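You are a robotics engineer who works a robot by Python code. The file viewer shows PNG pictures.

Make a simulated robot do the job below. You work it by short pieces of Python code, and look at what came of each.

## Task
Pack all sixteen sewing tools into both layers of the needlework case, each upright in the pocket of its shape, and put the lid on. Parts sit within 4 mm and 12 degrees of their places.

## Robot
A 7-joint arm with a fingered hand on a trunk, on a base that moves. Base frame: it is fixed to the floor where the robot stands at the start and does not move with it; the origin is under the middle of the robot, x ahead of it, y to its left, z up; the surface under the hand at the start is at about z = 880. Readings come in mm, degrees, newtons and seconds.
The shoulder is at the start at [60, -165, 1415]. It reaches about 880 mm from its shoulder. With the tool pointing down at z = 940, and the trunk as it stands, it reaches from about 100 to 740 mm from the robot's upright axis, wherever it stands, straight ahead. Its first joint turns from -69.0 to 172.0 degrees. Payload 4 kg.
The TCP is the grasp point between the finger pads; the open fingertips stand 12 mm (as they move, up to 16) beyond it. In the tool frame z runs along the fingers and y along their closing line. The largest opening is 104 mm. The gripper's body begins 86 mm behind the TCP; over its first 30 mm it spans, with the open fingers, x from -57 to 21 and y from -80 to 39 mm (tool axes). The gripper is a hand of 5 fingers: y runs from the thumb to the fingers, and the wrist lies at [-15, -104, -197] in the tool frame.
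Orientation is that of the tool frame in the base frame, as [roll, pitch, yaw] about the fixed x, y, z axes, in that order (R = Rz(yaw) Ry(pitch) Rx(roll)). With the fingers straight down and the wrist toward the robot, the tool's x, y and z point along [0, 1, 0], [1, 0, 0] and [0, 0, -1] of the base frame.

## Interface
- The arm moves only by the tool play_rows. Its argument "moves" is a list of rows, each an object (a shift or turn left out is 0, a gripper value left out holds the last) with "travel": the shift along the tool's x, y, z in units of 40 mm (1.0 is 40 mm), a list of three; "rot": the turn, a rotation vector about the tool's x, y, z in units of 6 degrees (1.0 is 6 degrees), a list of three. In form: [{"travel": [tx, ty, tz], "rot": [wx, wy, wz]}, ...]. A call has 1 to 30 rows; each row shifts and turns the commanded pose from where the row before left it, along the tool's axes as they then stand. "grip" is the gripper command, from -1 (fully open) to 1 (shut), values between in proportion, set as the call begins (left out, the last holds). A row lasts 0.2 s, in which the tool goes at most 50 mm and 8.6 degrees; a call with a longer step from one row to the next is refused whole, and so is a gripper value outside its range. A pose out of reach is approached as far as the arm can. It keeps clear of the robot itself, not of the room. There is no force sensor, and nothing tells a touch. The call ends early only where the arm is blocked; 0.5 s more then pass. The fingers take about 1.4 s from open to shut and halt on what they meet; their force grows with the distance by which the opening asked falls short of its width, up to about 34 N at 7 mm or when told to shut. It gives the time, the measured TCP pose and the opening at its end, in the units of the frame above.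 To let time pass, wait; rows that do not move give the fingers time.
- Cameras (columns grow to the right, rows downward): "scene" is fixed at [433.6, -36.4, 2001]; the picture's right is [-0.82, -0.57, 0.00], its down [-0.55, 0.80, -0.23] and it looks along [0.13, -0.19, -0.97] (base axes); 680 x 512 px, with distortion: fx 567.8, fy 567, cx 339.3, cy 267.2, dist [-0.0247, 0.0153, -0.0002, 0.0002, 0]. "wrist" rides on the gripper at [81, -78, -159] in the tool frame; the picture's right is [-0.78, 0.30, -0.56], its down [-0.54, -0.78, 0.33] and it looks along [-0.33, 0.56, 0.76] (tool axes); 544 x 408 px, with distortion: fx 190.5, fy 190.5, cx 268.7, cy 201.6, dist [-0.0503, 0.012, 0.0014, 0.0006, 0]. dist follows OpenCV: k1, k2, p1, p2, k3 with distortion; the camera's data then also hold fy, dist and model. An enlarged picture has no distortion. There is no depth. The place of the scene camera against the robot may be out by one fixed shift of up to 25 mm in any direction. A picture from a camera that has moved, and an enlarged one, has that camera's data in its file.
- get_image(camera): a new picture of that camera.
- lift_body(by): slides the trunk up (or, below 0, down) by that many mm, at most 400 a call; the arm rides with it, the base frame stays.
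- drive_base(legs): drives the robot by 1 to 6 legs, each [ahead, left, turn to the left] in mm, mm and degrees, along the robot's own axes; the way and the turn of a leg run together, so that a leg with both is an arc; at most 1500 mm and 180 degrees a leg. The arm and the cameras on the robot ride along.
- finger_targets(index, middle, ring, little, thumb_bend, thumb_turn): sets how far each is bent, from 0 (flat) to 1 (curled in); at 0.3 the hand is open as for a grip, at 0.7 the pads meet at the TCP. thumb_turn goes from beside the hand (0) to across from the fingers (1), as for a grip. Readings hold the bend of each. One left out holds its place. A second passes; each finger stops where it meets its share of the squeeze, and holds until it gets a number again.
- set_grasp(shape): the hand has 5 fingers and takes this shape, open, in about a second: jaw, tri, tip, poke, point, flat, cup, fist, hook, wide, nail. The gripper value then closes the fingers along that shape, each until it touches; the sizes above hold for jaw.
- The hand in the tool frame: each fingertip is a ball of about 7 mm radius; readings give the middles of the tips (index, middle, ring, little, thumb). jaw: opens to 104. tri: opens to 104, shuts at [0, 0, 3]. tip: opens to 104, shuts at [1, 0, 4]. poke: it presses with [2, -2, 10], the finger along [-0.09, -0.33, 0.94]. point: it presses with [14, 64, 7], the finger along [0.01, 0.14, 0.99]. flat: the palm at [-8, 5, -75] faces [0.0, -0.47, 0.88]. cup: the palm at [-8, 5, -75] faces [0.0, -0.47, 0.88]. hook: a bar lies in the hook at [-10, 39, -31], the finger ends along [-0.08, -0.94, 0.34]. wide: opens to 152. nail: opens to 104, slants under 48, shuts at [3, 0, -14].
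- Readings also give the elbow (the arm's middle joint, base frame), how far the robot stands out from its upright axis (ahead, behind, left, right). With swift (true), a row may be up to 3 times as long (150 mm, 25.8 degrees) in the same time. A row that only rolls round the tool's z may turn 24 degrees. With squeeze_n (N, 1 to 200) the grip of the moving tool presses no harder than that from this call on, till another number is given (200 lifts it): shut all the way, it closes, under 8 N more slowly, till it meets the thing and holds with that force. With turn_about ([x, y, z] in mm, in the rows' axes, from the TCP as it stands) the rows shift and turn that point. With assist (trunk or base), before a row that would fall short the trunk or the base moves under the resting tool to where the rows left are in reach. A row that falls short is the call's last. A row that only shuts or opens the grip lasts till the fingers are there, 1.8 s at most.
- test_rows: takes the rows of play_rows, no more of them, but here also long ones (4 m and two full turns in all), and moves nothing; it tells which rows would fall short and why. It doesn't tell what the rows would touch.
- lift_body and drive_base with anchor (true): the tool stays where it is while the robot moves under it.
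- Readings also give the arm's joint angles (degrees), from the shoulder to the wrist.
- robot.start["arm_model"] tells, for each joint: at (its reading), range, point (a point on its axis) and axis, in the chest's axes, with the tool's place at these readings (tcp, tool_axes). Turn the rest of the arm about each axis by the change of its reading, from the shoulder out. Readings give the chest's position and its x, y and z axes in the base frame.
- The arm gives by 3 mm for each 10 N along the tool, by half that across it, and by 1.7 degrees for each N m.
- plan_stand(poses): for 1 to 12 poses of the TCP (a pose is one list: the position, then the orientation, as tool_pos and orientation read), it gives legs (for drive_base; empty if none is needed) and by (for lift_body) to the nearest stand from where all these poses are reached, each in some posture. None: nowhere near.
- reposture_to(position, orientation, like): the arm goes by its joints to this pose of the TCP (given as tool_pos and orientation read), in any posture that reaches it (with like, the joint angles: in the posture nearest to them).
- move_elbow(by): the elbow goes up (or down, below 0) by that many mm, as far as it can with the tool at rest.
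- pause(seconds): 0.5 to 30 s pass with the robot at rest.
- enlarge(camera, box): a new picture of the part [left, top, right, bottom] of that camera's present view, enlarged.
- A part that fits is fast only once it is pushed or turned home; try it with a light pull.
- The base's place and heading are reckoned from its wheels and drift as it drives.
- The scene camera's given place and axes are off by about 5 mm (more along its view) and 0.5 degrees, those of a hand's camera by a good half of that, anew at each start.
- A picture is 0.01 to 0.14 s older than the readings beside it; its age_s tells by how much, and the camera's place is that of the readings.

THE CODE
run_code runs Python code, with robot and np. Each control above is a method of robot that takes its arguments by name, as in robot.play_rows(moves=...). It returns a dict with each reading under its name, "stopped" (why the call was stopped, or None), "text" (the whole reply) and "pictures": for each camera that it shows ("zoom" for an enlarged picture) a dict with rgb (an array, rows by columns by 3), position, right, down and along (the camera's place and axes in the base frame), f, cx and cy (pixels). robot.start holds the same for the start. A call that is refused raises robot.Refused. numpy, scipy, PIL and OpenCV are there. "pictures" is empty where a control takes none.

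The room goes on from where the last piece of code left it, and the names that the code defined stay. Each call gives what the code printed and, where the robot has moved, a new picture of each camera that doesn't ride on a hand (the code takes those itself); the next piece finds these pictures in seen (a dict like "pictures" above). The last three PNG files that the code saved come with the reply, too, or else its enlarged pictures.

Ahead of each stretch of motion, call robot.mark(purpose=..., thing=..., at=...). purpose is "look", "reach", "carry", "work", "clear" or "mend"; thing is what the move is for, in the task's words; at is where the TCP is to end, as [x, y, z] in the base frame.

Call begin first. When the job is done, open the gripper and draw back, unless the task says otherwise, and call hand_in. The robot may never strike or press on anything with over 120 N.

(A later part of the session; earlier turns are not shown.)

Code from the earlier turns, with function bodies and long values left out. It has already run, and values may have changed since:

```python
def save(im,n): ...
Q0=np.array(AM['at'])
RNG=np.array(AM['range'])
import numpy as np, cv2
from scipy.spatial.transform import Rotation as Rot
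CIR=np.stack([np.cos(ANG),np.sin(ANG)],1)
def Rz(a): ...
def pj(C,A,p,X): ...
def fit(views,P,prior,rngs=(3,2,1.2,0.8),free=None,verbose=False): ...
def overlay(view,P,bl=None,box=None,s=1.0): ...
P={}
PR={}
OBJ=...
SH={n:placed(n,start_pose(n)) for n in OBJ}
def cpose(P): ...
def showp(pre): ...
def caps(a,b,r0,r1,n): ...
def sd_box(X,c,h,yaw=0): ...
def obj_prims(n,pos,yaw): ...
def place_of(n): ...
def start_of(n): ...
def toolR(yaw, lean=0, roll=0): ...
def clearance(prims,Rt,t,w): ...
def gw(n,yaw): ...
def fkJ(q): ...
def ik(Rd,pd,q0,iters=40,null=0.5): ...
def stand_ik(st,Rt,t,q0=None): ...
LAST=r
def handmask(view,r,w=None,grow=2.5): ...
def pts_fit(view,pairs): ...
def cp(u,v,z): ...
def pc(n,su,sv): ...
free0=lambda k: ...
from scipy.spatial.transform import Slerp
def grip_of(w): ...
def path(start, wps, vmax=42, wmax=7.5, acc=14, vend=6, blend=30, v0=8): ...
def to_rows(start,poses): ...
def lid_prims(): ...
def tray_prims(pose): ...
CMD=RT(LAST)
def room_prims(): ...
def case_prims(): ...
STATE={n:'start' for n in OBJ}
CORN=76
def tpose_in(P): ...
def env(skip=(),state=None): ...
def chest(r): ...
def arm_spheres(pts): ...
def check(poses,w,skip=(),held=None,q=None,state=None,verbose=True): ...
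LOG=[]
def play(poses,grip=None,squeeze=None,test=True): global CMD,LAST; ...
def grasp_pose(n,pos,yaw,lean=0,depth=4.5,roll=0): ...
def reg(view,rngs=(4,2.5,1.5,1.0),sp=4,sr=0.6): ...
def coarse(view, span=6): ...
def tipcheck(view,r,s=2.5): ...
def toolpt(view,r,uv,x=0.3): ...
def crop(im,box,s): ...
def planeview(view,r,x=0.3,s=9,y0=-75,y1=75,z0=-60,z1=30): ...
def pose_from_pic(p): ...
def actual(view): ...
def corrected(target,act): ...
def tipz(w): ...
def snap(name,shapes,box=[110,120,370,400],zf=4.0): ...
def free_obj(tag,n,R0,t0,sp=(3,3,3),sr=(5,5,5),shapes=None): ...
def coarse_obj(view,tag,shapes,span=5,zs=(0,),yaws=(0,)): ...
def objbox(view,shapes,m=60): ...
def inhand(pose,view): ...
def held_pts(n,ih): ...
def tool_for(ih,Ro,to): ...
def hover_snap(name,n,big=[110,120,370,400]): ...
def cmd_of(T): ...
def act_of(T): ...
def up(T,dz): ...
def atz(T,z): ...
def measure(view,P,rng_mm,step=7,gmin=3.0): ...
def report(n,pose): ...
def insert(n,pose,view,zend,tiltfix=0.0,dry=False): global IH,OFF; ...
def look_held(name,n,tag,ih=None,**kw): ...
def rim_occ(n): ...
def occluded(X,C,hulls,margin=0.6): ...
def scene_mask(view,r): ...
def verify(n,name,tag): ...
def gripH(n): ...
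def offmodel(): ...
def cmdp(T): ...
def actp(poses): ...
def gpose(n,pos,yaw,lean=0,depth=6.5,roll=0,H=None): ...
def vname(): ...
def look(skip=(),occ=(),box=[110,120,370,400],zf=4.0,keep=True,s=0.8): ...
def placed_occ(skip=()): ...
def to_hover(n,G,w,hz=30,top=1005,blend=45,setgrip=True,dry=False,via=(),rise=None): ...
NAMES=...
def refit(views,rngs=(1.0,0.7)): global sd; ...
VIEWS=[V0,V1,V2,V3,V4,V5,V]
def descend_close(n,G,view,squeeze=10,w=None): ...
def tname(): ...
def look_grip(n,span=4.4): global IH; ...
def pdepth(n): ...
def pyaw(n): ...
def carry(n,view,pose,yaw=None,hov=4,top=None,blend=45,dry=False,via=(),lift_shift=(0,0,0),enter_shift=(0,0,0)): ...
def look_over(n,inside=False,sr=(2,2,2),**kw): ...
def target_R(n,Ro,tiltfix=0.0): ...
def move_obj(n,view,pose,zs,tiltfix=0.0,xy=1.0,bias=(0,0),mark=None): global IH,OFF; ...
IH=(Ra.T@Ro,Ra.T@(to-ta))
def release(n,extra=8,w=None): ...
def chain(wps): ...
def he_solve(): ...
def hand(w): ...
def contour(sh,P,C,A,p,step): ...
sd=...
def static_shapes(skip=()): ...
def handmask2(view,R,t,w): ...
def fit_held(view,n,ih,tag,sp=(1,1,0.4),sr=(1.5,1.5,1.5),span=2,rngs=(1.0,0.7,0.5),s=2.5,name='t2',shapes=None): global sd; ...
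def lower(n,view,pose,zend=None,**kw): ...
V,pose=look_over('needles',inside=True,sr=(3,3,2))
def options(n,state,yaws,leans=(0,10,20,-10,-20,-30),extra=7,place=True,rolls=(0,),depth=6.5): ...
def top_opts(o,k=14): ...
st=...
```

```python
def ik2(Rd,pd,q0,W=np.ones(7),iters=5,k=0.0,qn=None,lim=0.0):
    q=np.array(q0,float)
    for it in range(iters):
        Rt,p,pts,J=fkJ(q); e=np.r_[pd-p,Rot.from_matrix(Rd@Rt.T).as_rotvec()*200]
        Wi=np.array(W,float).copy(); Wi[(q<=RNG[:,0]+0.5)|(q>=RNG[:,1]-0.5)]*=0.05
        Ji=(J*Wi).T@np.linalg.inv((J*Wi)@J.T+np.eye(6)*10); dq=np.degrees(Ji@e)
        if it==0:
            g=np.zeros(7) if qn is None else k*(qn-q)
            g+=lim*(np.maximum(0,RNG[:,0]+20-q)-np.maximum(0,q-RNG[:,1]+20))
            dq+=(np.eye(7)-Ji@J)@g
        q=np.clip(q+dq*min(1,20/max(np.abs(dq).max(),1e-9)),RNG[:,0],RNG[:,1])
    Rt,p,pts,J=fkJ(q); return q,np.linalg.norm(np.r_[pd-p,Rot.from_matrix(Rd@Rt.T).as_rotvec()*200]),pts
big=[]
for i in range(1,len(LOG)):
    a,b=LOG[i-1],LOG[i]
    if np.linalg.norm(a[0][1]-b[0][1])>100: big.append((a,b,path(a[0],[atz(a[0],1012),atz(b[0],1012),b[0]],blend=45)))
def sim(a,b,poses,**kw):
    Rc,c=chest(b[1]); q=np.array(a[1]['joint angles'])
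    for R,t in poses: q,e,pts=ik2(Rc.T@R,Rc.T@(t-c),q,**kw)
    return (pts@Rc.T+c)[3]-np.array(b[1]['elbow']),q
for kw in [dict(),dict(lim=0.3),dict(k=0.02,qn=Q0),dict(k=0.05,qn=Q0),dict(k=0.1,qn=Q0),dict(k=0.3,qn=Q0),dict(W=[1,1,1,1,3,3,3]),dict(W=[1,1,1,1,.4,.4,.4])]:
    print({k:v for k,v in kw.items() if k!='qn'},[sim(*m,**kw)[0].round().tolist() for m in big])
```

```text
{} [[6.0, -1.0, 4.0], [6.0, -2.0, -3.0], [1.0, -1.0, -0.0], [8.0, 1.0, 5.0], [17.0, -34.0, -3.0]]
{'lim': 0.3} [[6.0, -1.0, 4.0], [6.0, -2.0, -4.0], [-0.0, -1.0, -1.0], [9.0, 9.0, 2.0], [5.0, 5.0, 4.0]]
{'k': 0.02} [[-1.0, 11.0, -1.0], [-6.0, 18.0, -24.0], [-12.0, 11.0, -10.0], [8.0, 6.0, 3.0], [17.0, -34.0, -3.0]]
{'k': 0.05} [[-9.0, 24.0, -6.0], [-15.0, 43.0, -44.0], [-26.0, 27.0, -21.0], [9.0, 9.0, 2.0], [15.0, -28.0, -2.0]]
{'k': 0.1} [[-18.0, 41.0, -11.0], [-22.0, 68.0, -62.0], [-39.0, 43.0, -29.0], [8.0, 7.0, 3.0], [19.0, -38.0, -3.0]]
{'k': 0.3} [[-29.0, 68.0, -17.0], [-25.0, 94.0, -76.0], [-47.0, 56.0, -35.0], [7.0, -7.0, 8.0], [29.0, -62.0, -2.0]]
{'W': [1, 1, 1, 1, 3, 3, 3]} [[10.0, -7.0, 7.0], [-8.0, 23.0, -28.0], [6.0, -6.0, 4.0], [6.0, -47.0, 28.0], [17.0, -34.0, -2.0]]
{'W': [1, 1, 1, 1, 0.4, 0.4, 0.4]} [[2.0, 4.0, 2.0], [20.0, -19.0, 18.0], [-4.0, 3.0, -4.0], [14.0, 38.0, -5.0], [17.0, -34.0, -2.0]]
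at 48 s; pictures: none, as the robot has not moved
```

```python
def arm_spheres(pts): return np.r_[caps(pts[1],pts[3],60,50,7),caps(pts[3],pts[5],44,36,12),np.r_[pts[3],52][None],np.r_[pts[5],50][None]]
def check(poses,w,skip=(),held=None,q=None,state=None,verbose=True):
    pr=env(skip,state); Rc,c=chest(LAST); q=np.array(LAST['joint angles'] if q is None else q,float)
    ws=np.broadcast_to(w,len(poses)); mg=999; emax=0; HS=[]; AS=[]; OS=[]
    for i,(R,t) in enumerate(poses):
        H=hand(ws[i]); HS.append(np.c_[H[:,:3]@R.T+t,H[:,3]])
        q,e,pts=ik2(Rc.T@R,Rc.T@(t-c),q,lim=0.3); AS.append(arm_spheres(pts@Rc.T+c)); emax=max(emax,e)
        mg=min(mg,np.minimum(q-RNG[:,0],RNG[:,1]-q).min())
        if held is not None: OS.append(np.c_[held@R.T+t,np.zeros(len(held))])
    def worst(S,noboard=False):
        S=np.array(S); best=(1e9,'',0)
        for nm,f in pr:
            if noboard and nm=='board': continue
            d=(f(S[...,:3])-S[...,3]).min(1)
            if d.min()<best[0]: best=(round(float(d.min()),1),nm,int(d.argmin()))
        return best
    wh,wa=worst(HS),worst(AS); wo=worst(OS,True) if held is not None else (1e9,'',0)
    if verbose: print(f'n={len(poses)} hand',wh,'arm',wa,'held',wo if held is not None else '','jm',round(mg),'ikerr',round(emax,1),'q',q.round(),'elbow',(pts@Rc.T+c)[3].round())
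    return wh,wa,wo,q,mg,emax
def yawof(R): return np.degrees(np.arctan2(-R[0,1],R[1,1]))+180   # from the pinch axis
def unwrap_yaw(R): 
    y=np.degrees(np.arctan2(R[0,1],-R[1,1])); return y if y>-85 else y+360
def leanof(R): return np.degrees(np.arcsin(np.clip(-R[2,0],-1,1)))
print(unwrap_yaw(toolR(230,-20)),leanof(toolR(230,-20)),unwrap_yaw(toolR(-40,15)),leanof(toolR(-40,15)))
def over(A,B,top,bow=(0,0,0)):
    # waypoints from A up, across and down to B, turning through the joints' range
    ya,yb=unwrap_yaw(A[0]),unwrap_yaw(B[0]); wps=[atz(A,top)]
    if abs(ya-yb)>150 or np.any(bow):
        Rm=Rz((yb-ya)/2)@Slerp([0,1],Rot.from_matrix([A[0],Rz(ya-yb)@B[0]]))(0.5).as_matrix()
        wps.append((Rm,np.r_[(A[1][:2]+B[1][:2])/2,top]+bow,200))
    return wps+[atz(B,top),B]
def simseq(seq,verbose=True,q=None,T=None,st=None):
    st=dict(STATE if st is None else st); T=actp([CMD])[0] if T is None else T; w=LAST['gripper_width']; q=np.array(LAST['joint angles']) if q is None else q; tot=0; ok=True
    for n,y1,y2,lean in seq:
        d=6.5; G=gpose(n,start_of(n),y1+P.get(n+'.t',0),lean,d); dz=max(0.8,pdepth(n)-(gripH(n)-d-7)); Gp=gpose(n,place_of(n)+[0,0,dz],y2+P['case.t'],lean,d)
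        p1=path(T,over(T,G,1005),blend=45); st[n]='held'; w1=gw(n,y1)+14
        r1=check(p1[2:],np.linspace(w,w1,len(p1)-2),q=q,state=st,verbose=False)
        p2=path(G,over(G,Gp,1018),blend=45); ih=(G[0].T@Rz(P.get(n+'.t',0)),G[0].T@(start_of(n)-G[1]))
        r2=check(p2,gw(n,y1)+np.r_[np.zeros(len(p2)-1),7],q=r1[3],state=st,held=held_pts(n,ih),verbose=False)
        q=r2[3]; T=Gp; w=gw(n,y1)+7; st[n]='placed'; tot+=len(p1)+len(p2)
        if verbose:
            for nm,r,p_ in (('pick',r1,p1),('place',r2,p2)): print(f'{n:8s}{nm:6s}',(y1 if nm=='pick' else y2),lean,'n',len(p_),'hand',r[0][:2],'arm',r[1][:2],'held',r[2][:2] if nm=='place' else '','jm',round(r[4]),'err',round(r[5],1),r[3].round())
    print('total rows',tot); return q,T,st
simseq([('tape',-50,55,15),('green',170,-40,18),('bar',180,180,10),('wax',200,200,0),('bottle',210,210,20)])
simseq([('bar',180,180,10),('green',200,145,-25),('tape',120,230,-22),('wax',200,200,0),('bottle',210,210,20)])
simseq([('tape',50,230,-24),('green',205,145,-25),('bar',180,180,10),('wax',200,200,0),('bottle',210,210,20)]);
```

```text
230.0 19.999999999999996 -40.0 -14.999999999999998
tape    pick   -50 15 n 15 hand (2.7, 'corner') arm (34.8, 'handle') held  jm 0 err 0.0 [  52.   -6.   73.   44.  -78. -103.  168.]
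tape    place  55 15 n 22 hand (2.3, 'corner') arm (23.0, 'handle') held (8.8, 'corner') jm 0 err 0.0 [ 13.  -9.  49.  95. -34. -61.  54.]
green   pick   170 18 n 23 hand (6.2, 'board') arm (24.4, 'handle') held  jm 14 err 0.0 [ 27.  14.  17.  56.  43. -70. -44.]
green   place  -40 18 n 36 hand (6.9, 'ledge') arm (21.7, 'handle') held (17.1, 'hooks') jm 9 err 0.0 [ 35.   6.  69.  66. -69. -96. 132.]
bar     pick   180 10 n 37 hand (12.7, 'board') arm (26.0, 'handle') held  jm 9 err 12.8 [  -5.   56.   40.   22.   79.  -92. -111.]
bar     place  180 10 n 13 hand (19.4, 'board') arm (95.5, 'wall') held (18.9, 'wall') jm 14 err 0.0 [-19.  32.  36.  84.  75. -79. -65.]
wax     pick   200 0 n 13 hand (10.0, 'board') arm (95.3, 'cone') held  jm 17 err 0.0 [ -38.   35.   57.   65.   86.  -92. -116.]
wax     place  200 0 n 15 hand (6.6, 'ledge') arm (102.3, 'cone') held (15.7, 'bar') jm 17 err 0.0 [-10.  40.  19.  80.  77. -75. -78.]
bottle  pick   210 20 n 14 hand (-0.2, 'spA') arm (136.6, 'bodkins') held  jm 9 err 0.0 [ -20.   54.   24.   41.   92.  -99. -114.]
bottle  place  210 20 n 11 hand (6.2, 'hooks') arm (80.6, 'wall') held (15.0, 'wall') jm 12 err 0.0 [-17.  54.  12.  62.  98. -90. -92.]
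total rows 199
bar     pick   180 10 n 32 hand (12.7, 'board') arm (48.8, 'handle') held  jm 6 err 6.5 [  -2.   57.   36.   17.   80.  -91. -113.]
bar     place  180 10 n 13 hand (19.4, 'board') arm (95.5, 'wall') held (18.9, 'wall') jm 14 err 0.0 [-21.  34.  34.  84.  77. -77. -64.]
green   pick   200 -25 n 16 hand (6.4, 'board') arm (15.5, 'handle') held  jm 33 err 0.0 [ 13.  24.  -8.  78.  42. -48. -62.]
green   place  145 -25 n 20 hand (5.1, 'ledge') arm (23.5, 'handle') held (16.8, 'hooks') jm 29 err 0.0 [-28.  21.  39.  98.  32. -44. -35.]
tape    pick   120 -22 n 14 hand (8.2, 'corner') arm (-0.9, 'handle') held  jm 23 err 0.0 [  0.   0.  13.  98. -30. -68.  14.]
tape    place  230 -22 n 23 hand (6.9, 'corner') arm (8.7, 'handle') held (8.8, 'corner') jm 23 err 0.0 [  -1.   45.   14.   63.   88.  -77. -126.]
wax     pick   200 0 n 16 hand (10.0, 'board') arm (98.4, 'cone') held  jm 15 err 0.0 [ -43.   37.   52.   65.   93.  -87. -116.]
wax     place  200 0 n 15 hand (6.6, 'ledge') arm (106.2, 'cone') held (15.7, 'bar') jm 15 err 0.0 [-12.  45.  14.  80.  83. -69. -77.]
bottle  pick   210 20 n 14 hand (-0.2, 'spA') arm (136.6, 'bodkins') held  jm 13 err 0.0 [ -21.   56.   20.   41.   96.  -97. -114.]
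bottle  place  210 20 n 11 hand (6.2, 'hooks') arm (80.6, 'wall') held (15.0, 'wall') jm 15 err 0.0 [-17.  57.   8.  62. 103. -87. -93.]
total rows 174
tape    pick   50 -24 n 15 hand (5.8, 'corner') arm (23.7, 'handle') held  jm 3 err 0.0 [ 30.  -7.  31.  64. -62. -98.  66.]
tape    place  230 -24 n 32 hand (8.7, 'ledge') arm (28.1, 'handle') held (8.8, 'corner') jm 8 err 0.0 [  -2.   42.   19.   64.   85.  -79. -128.]
green   pick   205 -25 n 14 hand (6.4, 'board') arm (15.2, 'handle') held  jm 33 err 0.0 [ 14.  23.  -5.  76.  46. -51. -72.]
green   place  145 -25 n 20 hand (5.1, 'ledge') arm (23.4, 'handle') held (16.8, 'hooks') jm 29 err 0.0 [-25.  18.  42.  98.  32. -46. -40.]
bar     pick   180 10 n 14 hand (12.7, 'board') arm (156.5, 'cone') held  jm 9 err 10.4 [  -6.   58.   27.   21.   93.  -89. -111.]
bar     place  180 10 n 13 hand (19.4, 'board') arm (95.5, 'wall') held (18.9, 'wall') jm 14 err 0.0 [-29.  45.  24.  84.  91. -64. -63.]
wax     pick   200 0 n 13 hand (10.0, 'board') arm (100.2, 'cone') held  jm 12 err 0.0 [ -44.   38.   50.   65.   96.  -85. -116.]
wax     place  200 0 n 15 hand (6.6, 'ledge') arm (108.2, 'cone') held (15.7, 'bar') jm 13 err 0.0 [-13.  47.  12.  80.  86. -67. -77.]
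bottle  pick   210 20 n 14 hand (-0.2, 'spA') arm (136.6, 'bodkins') held  jm 14 err 0.0 [ -22.   57.   18.   41.   99.  -97. -114.]
bottle  place  210 20 n 11 hand (6.2, 'hooks') arm (80.6, 'wall') held (15.0, 'wall') jm 16 err 0.0 [-18.  58.   6.  62. 105. -86. -93.]
total rows 161
at 48 s; pictures: none, as the robot has not moved
```

```python
def mkpath(wps,blend=45,vend=6):
    for wm,vm in ((7.5,42),(8.0,45),(8.45,48)):
        poses=path(CMD,wps,blend=blend,vend=vend,wmax=wm,vmax=vm)
        if len(poses)<=30: break
    return poses
def conv(wps,a):
    out=[(CMD[0],CMD[1]+wps[0][1]-a[1])]
    for w in wps[1:]: out.append(cmdp(w[:2])+tuple(w[2:]))
    return out
def playlong(poses,**kw):
    if len(poses)<=30: return play(poses,**kw)
    k=len(poses)//2; play(poses[:k],**kw); return play(poses[k:])
def to_hover(n,G,w,hz=28,top=1003,blend=45,setgrip=True,dry=False,bow=(0,0,0),rise=(0,0,0),hmin=2):
    a=actp([CMD])[0]; wps=over(a,up(G,hz),top,bow); wps[0]=(wps[0][0],wps[0][1]+rise); poses=mkpath(conv(wps,a),blend)
    res=check(actp(poses),w if setgrip else LAST['gripper_width'])
    if dry: print(robot.test_rows(moves=to_rows(CMD,poses[:30]))['text'].split('fingertips')[0][:500]); return poses
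    assert res[0][0]>hmin and res[1][0]>8
    robot.mark(purpose='reach',thing=NAMES[n],at=G[1].round().tolist())
    playlong(poses,grip=grip_of(w) if setgrip else None)
def carry(n,view,pose,yaw=None,hov=3.5,top=None,blend=45,dry=False,bow=(0,0,0),rise=(0,0,0),enter=(0,0,0),level=True):
    Ro,to=pose(P); a=actual(view)
    if OBJ[n][1]=='box':
        y0=np.degrees(np.arctan2(Ro[1,0],Ro[0,0])); dy=(pyaw(n)-y0+90)%180-90
        if yaw is not None: dy+=yaw
    else: dy=yaw-unwrap_yaw(a[0])
    ax=np.cross(Ro[:,2],[0,0,1]); Rn=Rz(dy)@Rot.from_rotvec(ax*(1 if level and np.linalg.norm(ax)>0.03 else 0)).as_matrix()@Ro
    Th=tool_for(IH,Rn,place_of(n)+[0,0,pdepth(n)+hov])
    if top is None: top=P['zb']+P['case.H']+24+(a[1][2]-to[2])
    wps=over(a,Th,top,bow); wps[0]=(wps[0][0],wps[0][1]+rise); wps[-2]=(wps[-2][0],wps[-2][1]+enter)
    poses=mkpath(conv(wps,a),blend,4)
    res=check(actp(poses),gw(n,0) if OBJ[n][1]=='cyl' else LAST['gripper_width']+4,held=held_pts(n,IH))
    if dry: print(robot.test_rows(moves=to_rows(CMD,poses[:30]))['text'].split('fingertips')[0][:500]); return
    assert res[0][0]>1.5 and res[1][0]>8 and res[2][0]>3
    robot.mark(purpose='carry',thing=NAMES[n],at=(Th[1]-[0,0,hov+pdepth(n)-1]).round().tolist())
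    playlong(poses)
o=options('tape',STATE,range(30,100,5),leans=(-24,),extra=13,place=False); print(top_opts(o))
G=gpose('tape',start_of('tape'),55,-24,depth=6.5); Gp=gpose('tape',place_of('tape'),231,-24,depth=6.5)
chain([atz(CMD,1003),atz(G,1003),G,atz(G,1018),(toolR(143,-24),np.array([655,0,1018.])),atz(Gp,1018),Gp])
_=to_hover('tape',G,63,dry=True)
```

```text
80/-24/0:7.4corn 75/-24/0:6.8corn 60/-24/0:6.5corn 70/-24/0:6.4corn 65/-24/0:6.3corn 55/-24/0:6.3corn 85/-24/0:6.2thim 50/-24/0:5.8corn 95/-24/0:5.8thim 90/-24/0:5.6thim 45/-24/0:4.6corn 40/-24/0:3.5corn 35/-24/0:2.6corn 30/-24/0:1.8corn
every row is in reach

n=15 hand (9.8, 'needles', 0) arm (22.5, 'handle', 7) held  jm 5 ikerr 0.0 q [ 28.  -8.  29.  71. -63. -99.  59.] elbow [ 306.  -28. 1125.]
every row is in reach
at 48 s; pictures: scene
```

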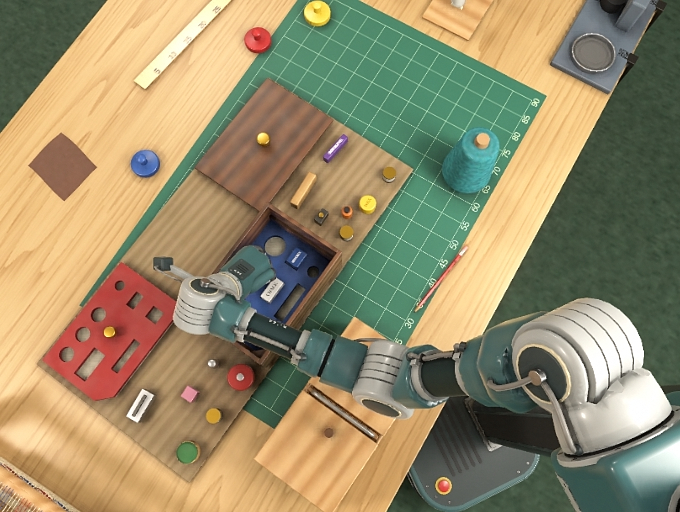

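```python
_cp=case_prims
def case_prims():
    out=[p for p in _cp() if p[0]!='corner']; R,t=cpose(P); W,L=P['case.W'],P['case.L']
    c=R@np.array([-W/2+8,L/2-8,CORN/2])+t
    out.append(('corner',lambda X:np.maximum(sd_box(X,c,np.array([17,17,CORN/2]),45+P['case.t']),sd_box(X,t+[0,0,40],np.array([W/2-2,L/2-2,60]),P['case.t']))))
    return out
o=options('tape',STATE,range(30,100,5),leans=(-24,),extra=14,place=False); print(top_opts(o))
G=gpose('tape',start_of('tape'),53,-24,depth=6.5)
to_hover('tape',G,64)
V=look()
```

```text
70/-24/0:10.4wall 65/-24/0:10.0wall 50/-24/0:9.7wall 60/-24/0:9.7wall 55/-24/0:9.6wall 75/-24/0:8.8thim 45/-24/0:8.2wall 80/-24/0:7.2thim 40/-24/0:6.0wall 85/-24/0:5.8thim 95/-24/0:5.4thim 90/-24/0:5.2thim 35/-24/0:3.9wall 30/-24/0:2.2wall
n=15 hand (10.1, 'needles', 0) arm (23.0, 'handle', 7) held  jm 4 ikerr 0.0 q [  29.   -8.   30.   70.  -63. -100.   60.] elbow [ 308.  -24. 1128.]
t 51.3 stop None pos [606.9  52.4 936.1] err [-2.7  2.4  0.6] [ 0.03 -0.31 -0.21] w 66.4 tips [0.2, 38.8, 3.9] [-0.2, -39.9, 3.4]
   q [25.7, -2.1, 18.9, 70.8, -52.5, -106.0, 64.6] elbow [331.3, -57.6, 1117.6] chest [84.8, -169.6, 1415.5]
W21 645 med 0.43 in 0.87
W21 [-0.84  1.72 -0.74  0.06  0.2  -0.07]
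actual [606.71  55.83 936.01] minus predicted [-0.75  2.14 -0.88] minus cmd [-2.85  5.86  0.47] [ 0.03 -0.05 -0.07]
at 51 s; pictures: scene, t1.png
```

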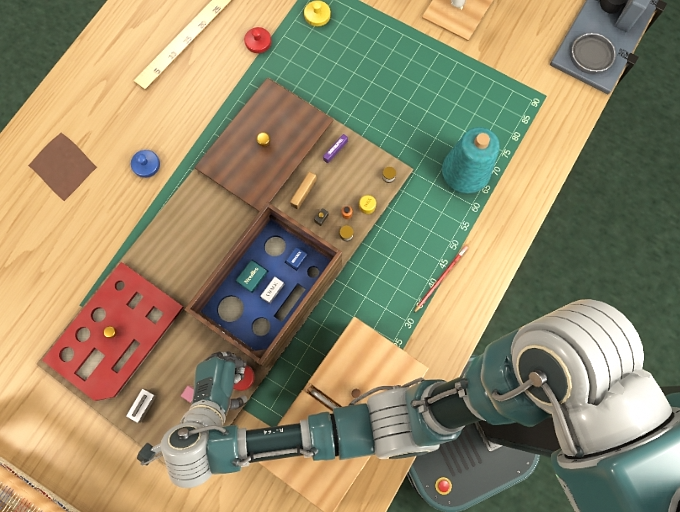

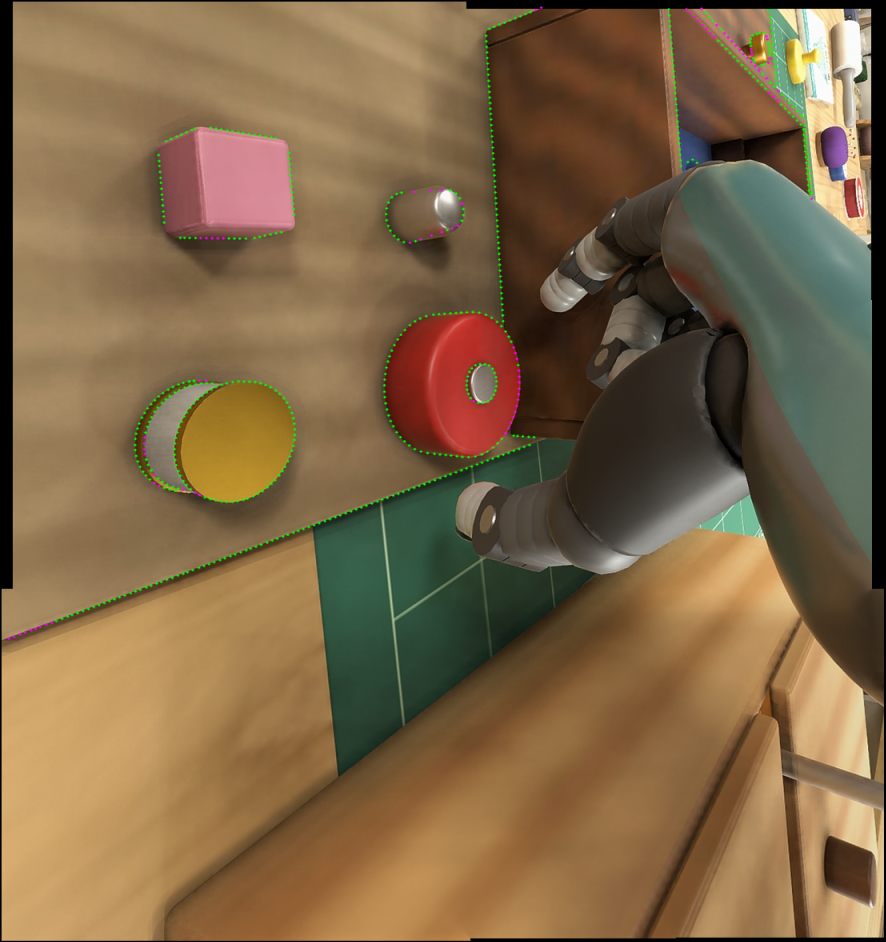

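```python
VIEWS.append(V); refit(VIEWS,(0.8,)); showp('tape'); showp('thimble'); showp('pink')
def descend_close(n,G,view,squeeze=10,w=None,amin=4):
    tgt=corrected(G,actual(view)); poses=path(CMD,[tgt],vmax=14,vend=4)
    res=check([(T[0],T[1]+actual(view)[1]-CMD[1]) for T in poses],LAST['gripper_width'] if w is None else w,skip=[n]); assert res[0][0]>1 and res[1][0]>amin
    play(poses,grip=None if w is None else grip_of(w))
    play([CMD],grip=1,squeeze=squeeze,test=False); STATE[n]='held'
G=gpose('tape',start_of('tape'),53,-24,depth=6.5)
descend_close('tape',G,V)
V,pose=look_grip('tape')
carry('tape',V,pose,yaw=231,dry=True)
```

```text
S0 3818 med 0.12 in 0.93
W0 1472 med 0.24 in 0.9
W1 2818 med 0.15 in 0.93
W2 2063 med 0.11 in 0.92
W3 1082 med 0.13 in 0.96
W4 1150 med 0.16 in 0.94
W11 955 med 0.18 in 0.94
W16 655 med 0.14 in 0.95
W21 645 med 0.27 in 0.91
tape.x=607.6±0.1 | tape.y=50.9±0.2 | tape.W=49.9±0.1 | tape.H=21.5±0.1 | tape.r=2.2±0.2
thimble.x=667.7±0.1 | thimble.y=62.1±0.2 | thimble.W=18.1±0.1 | thimble.H=22.5±0.3 | thimble.r=0.4±0.3 | thimble.W1=12.9±0.2
pink.x=666.9±0.1 | pink.y=132.2±0.3 | pink.W=24.1±0.1 | pink.H=21.2±0.2 | pink.t=3.6±0.2 | pink.L=24.0±0.1 | pink.r=2.2±0.2
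n=3 hand (8.7, 'board', 2) arm (18.0, 'handle', 2) held  jm 11 ikerr 0.0 q [  26.   -2.   21.   65.  -53. -101.   67.] elbow [ 330.  -48. 1119.]
t 52.3 stop None pos [608.3  49.3 910.2] err [-2.   1.5  1.6] [ 0.06 -0.21  0.18] w 66.4 tips [0.2, 38.8, 3.9] [-0.2, -39.9, 3.4]
   q [25.3, -1.8, 19.5, 66.6, -51.6, -102.4, 67.3] elbow [330.0, -60.7, 1114.1] chest [84.8, -169.6, 1415.5]
t 54.0 stop None pos [608.7  49.5 910.5] err [-1.6  1.7  1.9] [ 0.06 -0.21  0.18] w 40.7 tips [-1.0, 27.3, 4.0] [-0.5, -29.1, 3.2]
   q [25.4, -1.7, 19.5, 66.6, -51.6, -102.4, 67.3] elbow [333.1, -57.6, 1116.8] chest [84.8, -169.6, 1415.5]
W22 621 med 0.3 in 0.86
W22 [ 0.47  3.74 -0.33  0.09  0.27 -0.03]
actual [607.98  52.91 909.51] minus predicted [ 0.39 -0.43  0.3 ] minus cmd [-2.33  5.09  0.9 ] [ 0.09 -0.01  0.15]
coarse [ 7.62 -0.8   0.    0.    0.  ]
W22 236 med 0.22 in 0.94
c21.x=-0.7±0.0 | c21.y=0.4±0.2 | c21.z=0.6±0.2 | c21.a=-0.9±0.2 | c21.b=-0.5±0.3 | c21.c=-0.2±2.7
in hand: bottom [ 7.9  0.3 22.6] centre at pad height [1.7 0.  8.3] tilt [-0.9 -0.5] dz 0.6
n=30 hand (10.1, 'ledge', 29) arm (19.7, 'handle', 0) held (12.7, 'ledge', 29) jm 4 ikerr 0.0 q [  -4.   48.   13.   66.   92.  -75. -126.] elbow [ 475. -321. 1189.]
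every row is in reach
at 54 s; pictures: scene, t1.png, t2.png
```

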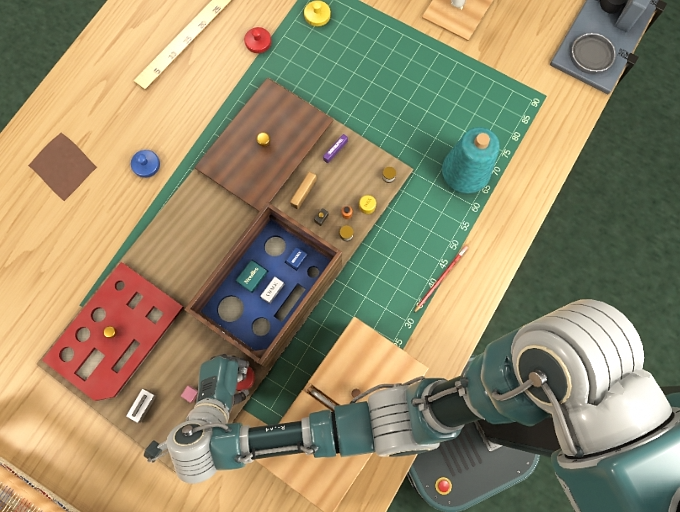

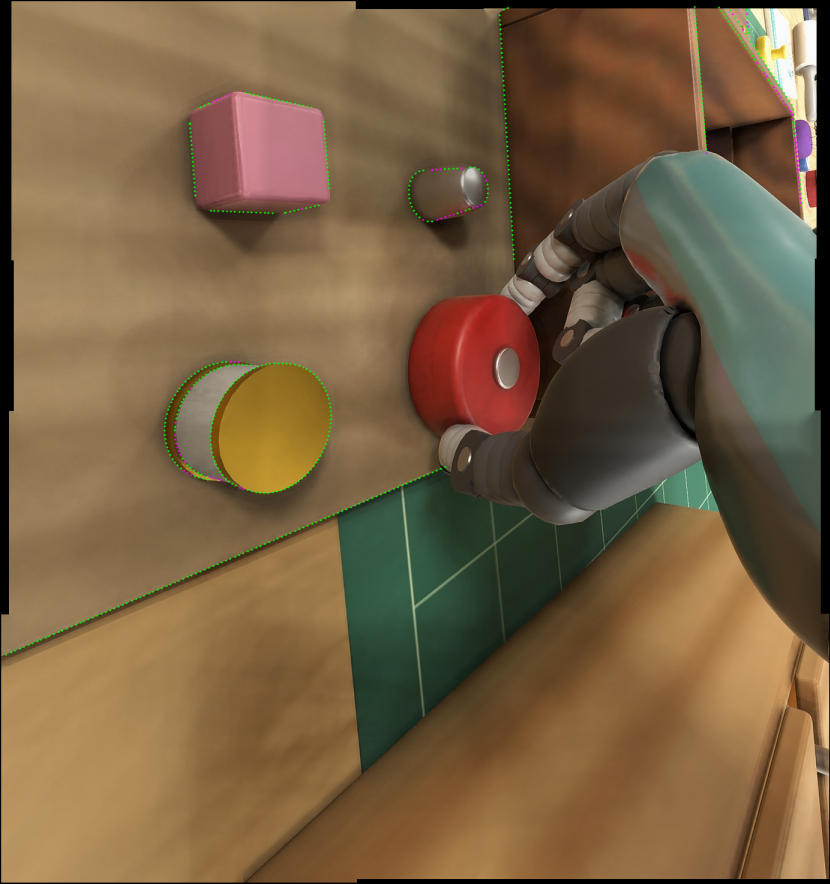

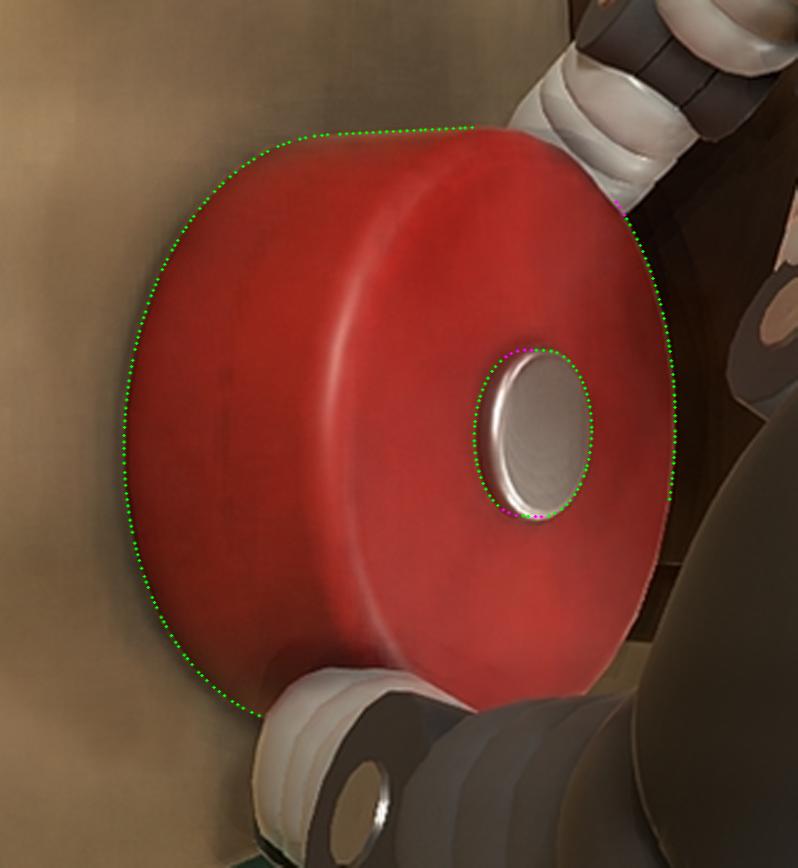

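```python
carry('tape',V,pose,yaw=231)
V,pose=look_over('tape',sr=(3,3,1))
```

```text
n=30 hand (10.1, 'ledge', 29) arm (19.7, 'handle', 0) held (12.7, 'ledge', 29) jm 4 ikerr 0.0 q [  -4.   48.   13.   66.   92.  -75. -126.] elbow [ 475. -321. 1189.]
t 61.0 stop None pos [703.5 -44.  928.5] err [-0.9 -0.2  0.1] [-0.19 -0.15  0.06] w 40.8 tips [-0.2, 26.1, 3.7] [-0.5, -29.1, 3.2]
   q [-6.2, 51.3, 8.3, 68.1, 97.6, -69.9, -124.6] elbow [484.2, -335.5, 1202.9] chest [86.5, -173.3, 1413.0]
W23 1141 med 0.12 in 0.85
W23 [ 1.69  3.54  0.41 -0.05 -0.04 -0.08]
actual [704.72 -42.67 928.86] minus predicted [ 0.72  0.7  -0.56] minus cmd [0.37 1.13 0.5 ] [-0.12 -0.22  0.13]
coarse [ 7.45 -0.2  -0.6   0.    0.  ]
W23 234 med 0.41 in 0.88
c22.x=-0.3±0.0 | c22.y=-0.6±0.2 | c22.z=-0.3±0.2 | c22.a=-0.9±0.2 | c22.b=-0.0±0.3 | c22.c=-0.1±1.0
tape bottom - pocket floor [ 0.51 -0.14 13.65] tilt [-0.2  0.2] yaw -
at 61 s; pictures: scene, t1.png, t2.png
```

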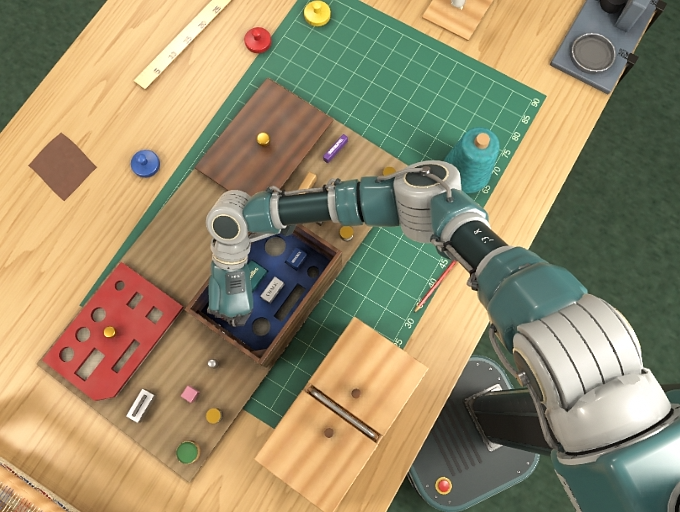

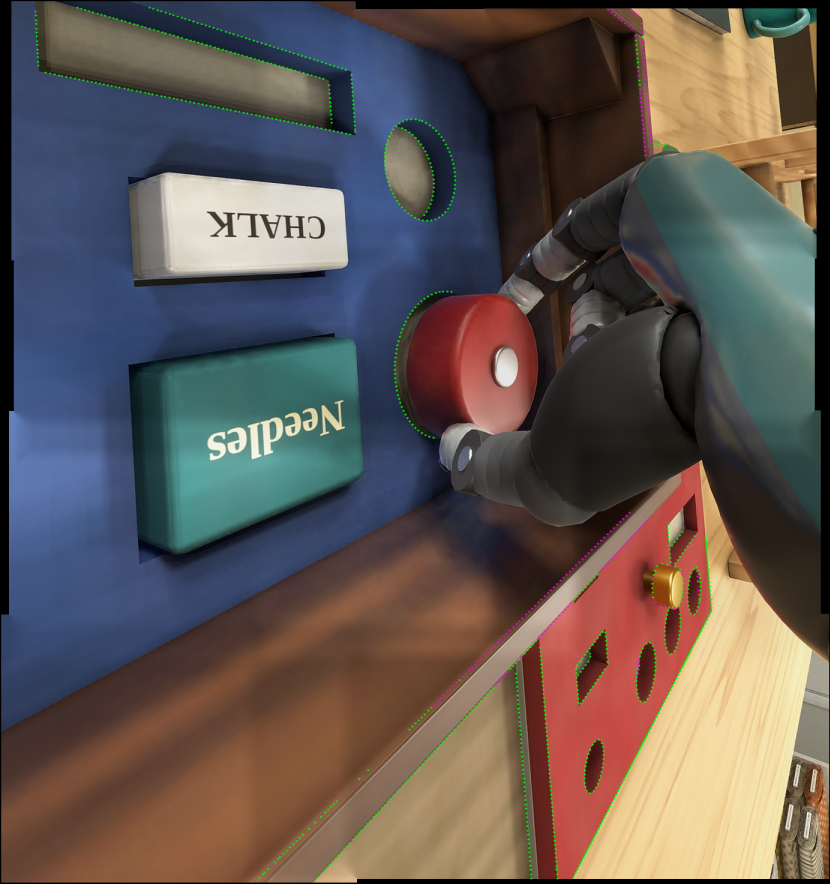

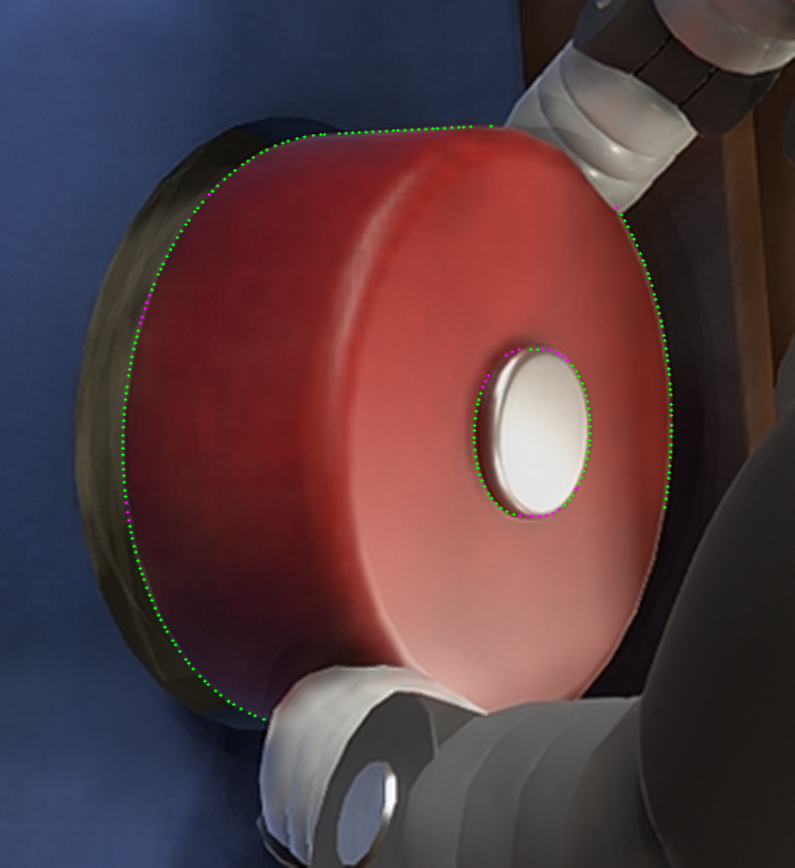

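```python
lower('tape',V,pose,bias=(0,-0.35))
V,pose=look_over('tape',inside=True,sr=(4,4,1))
```

```text
zs [12.8 11.9 10.2  7.6  5.1  2.6]
n=6 hand (9.5, 'wall', 5) arm (88.4, 'wall', 5) held  jm 45 ikerr 0.0 q [  -4.   50.    7.   65.   97.  -70. -127.] elbow [ 485. -328. 1197.]
t 62.5 stop None pos [704.6 -43.1 918.3] err [0.8 0.9 1. ] [-0.19 -0.15  0.06] w 40.8 tips [-0.2, 26.1, 3.7] [-0.5, -29.1, 3.2]
   q [-5.2, 50.3, 7.5, 66.4, 97.2, -69.7, -126.0] elbow [483.3, -330.1, 1200.0] chest [86.5, -173.3, 1413.0]
W24 1077 med 0.12 in 0.81
W24 [ 0.51  0.21 -0.27  0.05 -0.12 -0.1 ]
actual [704.04 -42.97 918.85] minus predicted [-0.14 -0.05  1.01] minus cmd [0.19 1.04 1.55] [-0.1  -0.22  0.11]
coarse [7.95 0.2  0.2  0.   0.  ]
W24 139 med 0.25 in 0.91
c23.x=-0.0±0.1 | c23.y=0.3±0.6 | c23.z=-0.2±0.4 | c23.a=0.3±0.2 | c23.b=-0.5±0.4 | c23.c=0.0±1.0
tape bottom - pocket floor [-0.12 -0.1   3.4 ] tilt [ 0.2 -0.3] yaw -
at 63 s; pictures: scene, t1.png, t2.png
```

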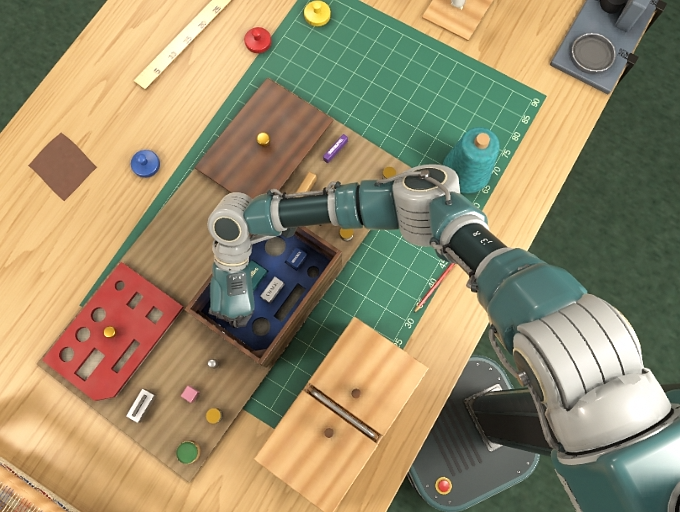

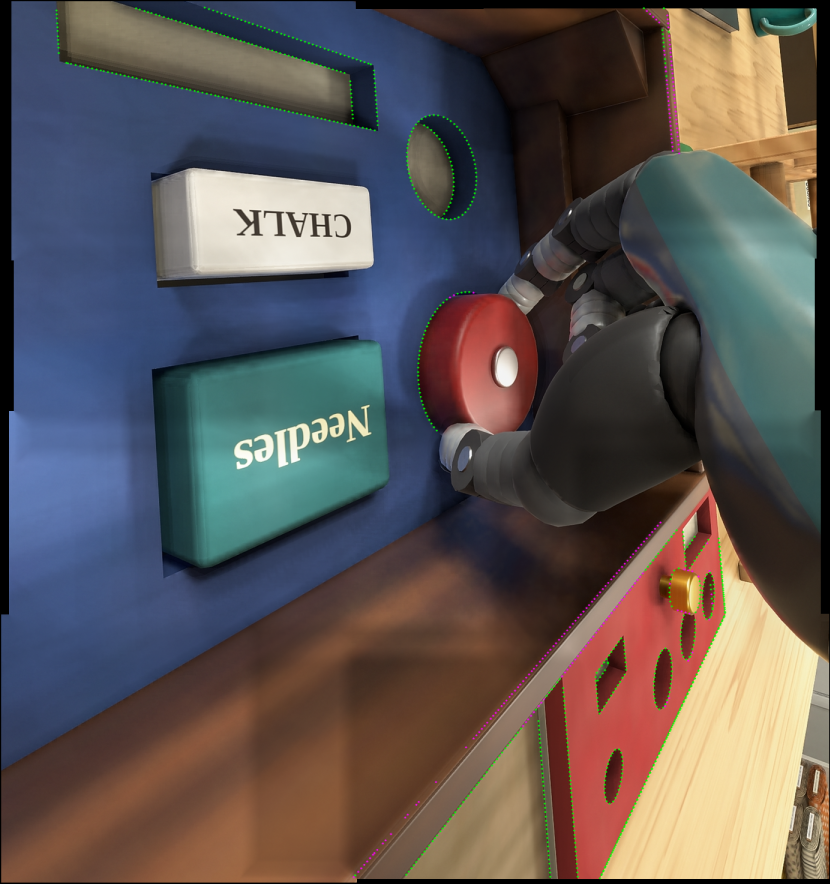

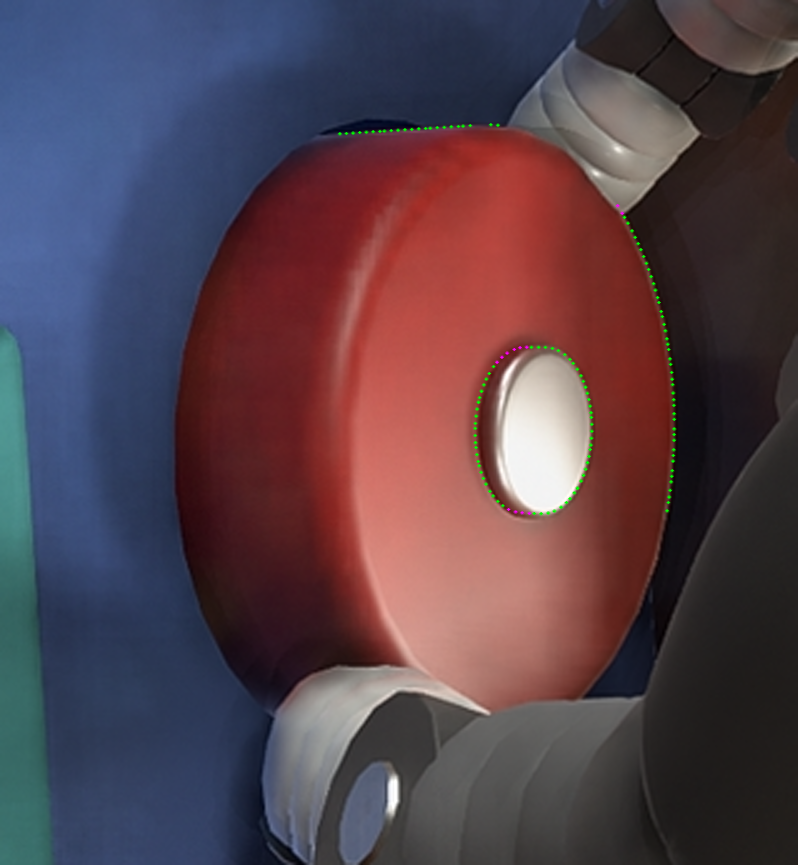

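```python
release('tape',w=50,extra=6)
G=gpose('green',start_of('green'),205,-25,depth=6.5)
to_hover('green',G,56,setgrip=False)
V=look(zf=5.0)
VIEWS.append(V); refit(VIEWS,(1.0,0.7)); showp('green'); showp('white'); showp('spC')
bl=measure(V,P,0.7); save(overlay(V,P,bl,objbox(V,SH['green'],80),3),'t2')
```

```text
t 64.0 stop None pos [704.3 -43.4 918.3] err [0.5 0.6 1. ] [-0.19 -0.15  0.06] w 56.8 tips [0.9, 34.6, 3.8] [-0.1, -36.6, 2.8]
   q [-5.3, 50.4, 7.5, 66.4, 97.2, -69.7, -126.0] elbow [483.3, -330.1, 1200.0] chest [86.5, -173.3, 1413.0]
n=13 hand (7.3, 'ledge', 0) arm (53.5, 'handle', 12) held  jm 44 ikerr 0.0 q [ 16.  34. -19.  81.  51. -47. -59.] elbow [ 465. -207. 1145.]
t 67.1 stop None pos [600.2 212.2 935.6] err [-2.9 -1.4  1.7] [-0.22 -0.26  0.29] w 56.8 tips [0.9, 34.6, 3.8] [-0.1, -36.6, 2.8]
   q [15.7, 34.0, -18.3, 82.3, 50.3, -47.0, -58.4] elbow [459.8, -210.0, 1145.5] chest [85.9, -171.2, 1414.5]
W25 1071 med 0.18 in 0.92
W25 [ 1.62  1.9   1.43 -0.07  0.   -0.02]
actual [602.04 214.37 935.65] minus predicted [-0.47  0.41  0.85] minus cmd [-1.09  0.75  1.7 ] [-0.18 -0.42  0.37]
S0 3817 med 0.12 in 0.93
W0 1468 med 0.24 in 0.9
W1 2817 med 0.15 in 0.92
W2 2057 med 0.1 in 0.92
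W3 1081 med 0.13 in 0.97
W4 1146 med 0.16 in 0.94
W11 952 med 0.18 in 0.94
W16 652 med 0.13 in 0.96
W21 645 med 0.28 in 0.92
W25 1069 med 0.13 in 0.94
green.x=603.8±0.1 | green.y=216.4±0.3 | green.W=40.9±0.1 | green.H=18.6±0.6 | green.r=1.4±0.3
white.x=729.2±0.1 | white.y=202.9±0.3 | white.W=26.1±0.1 | white.H=19.2±0.1 | white.t=7.8±0.1 | white.L=57.6±0.1 | white.r=1.6±0.2
spC.x=604.7±0.1 | spC.y=136.4±0.2 | spC.W=26.9±0.0 | spC.H=22.2±0.1 | spC.r=0.0
at 67 s; pictures: scene, t1.png, t2.png
```

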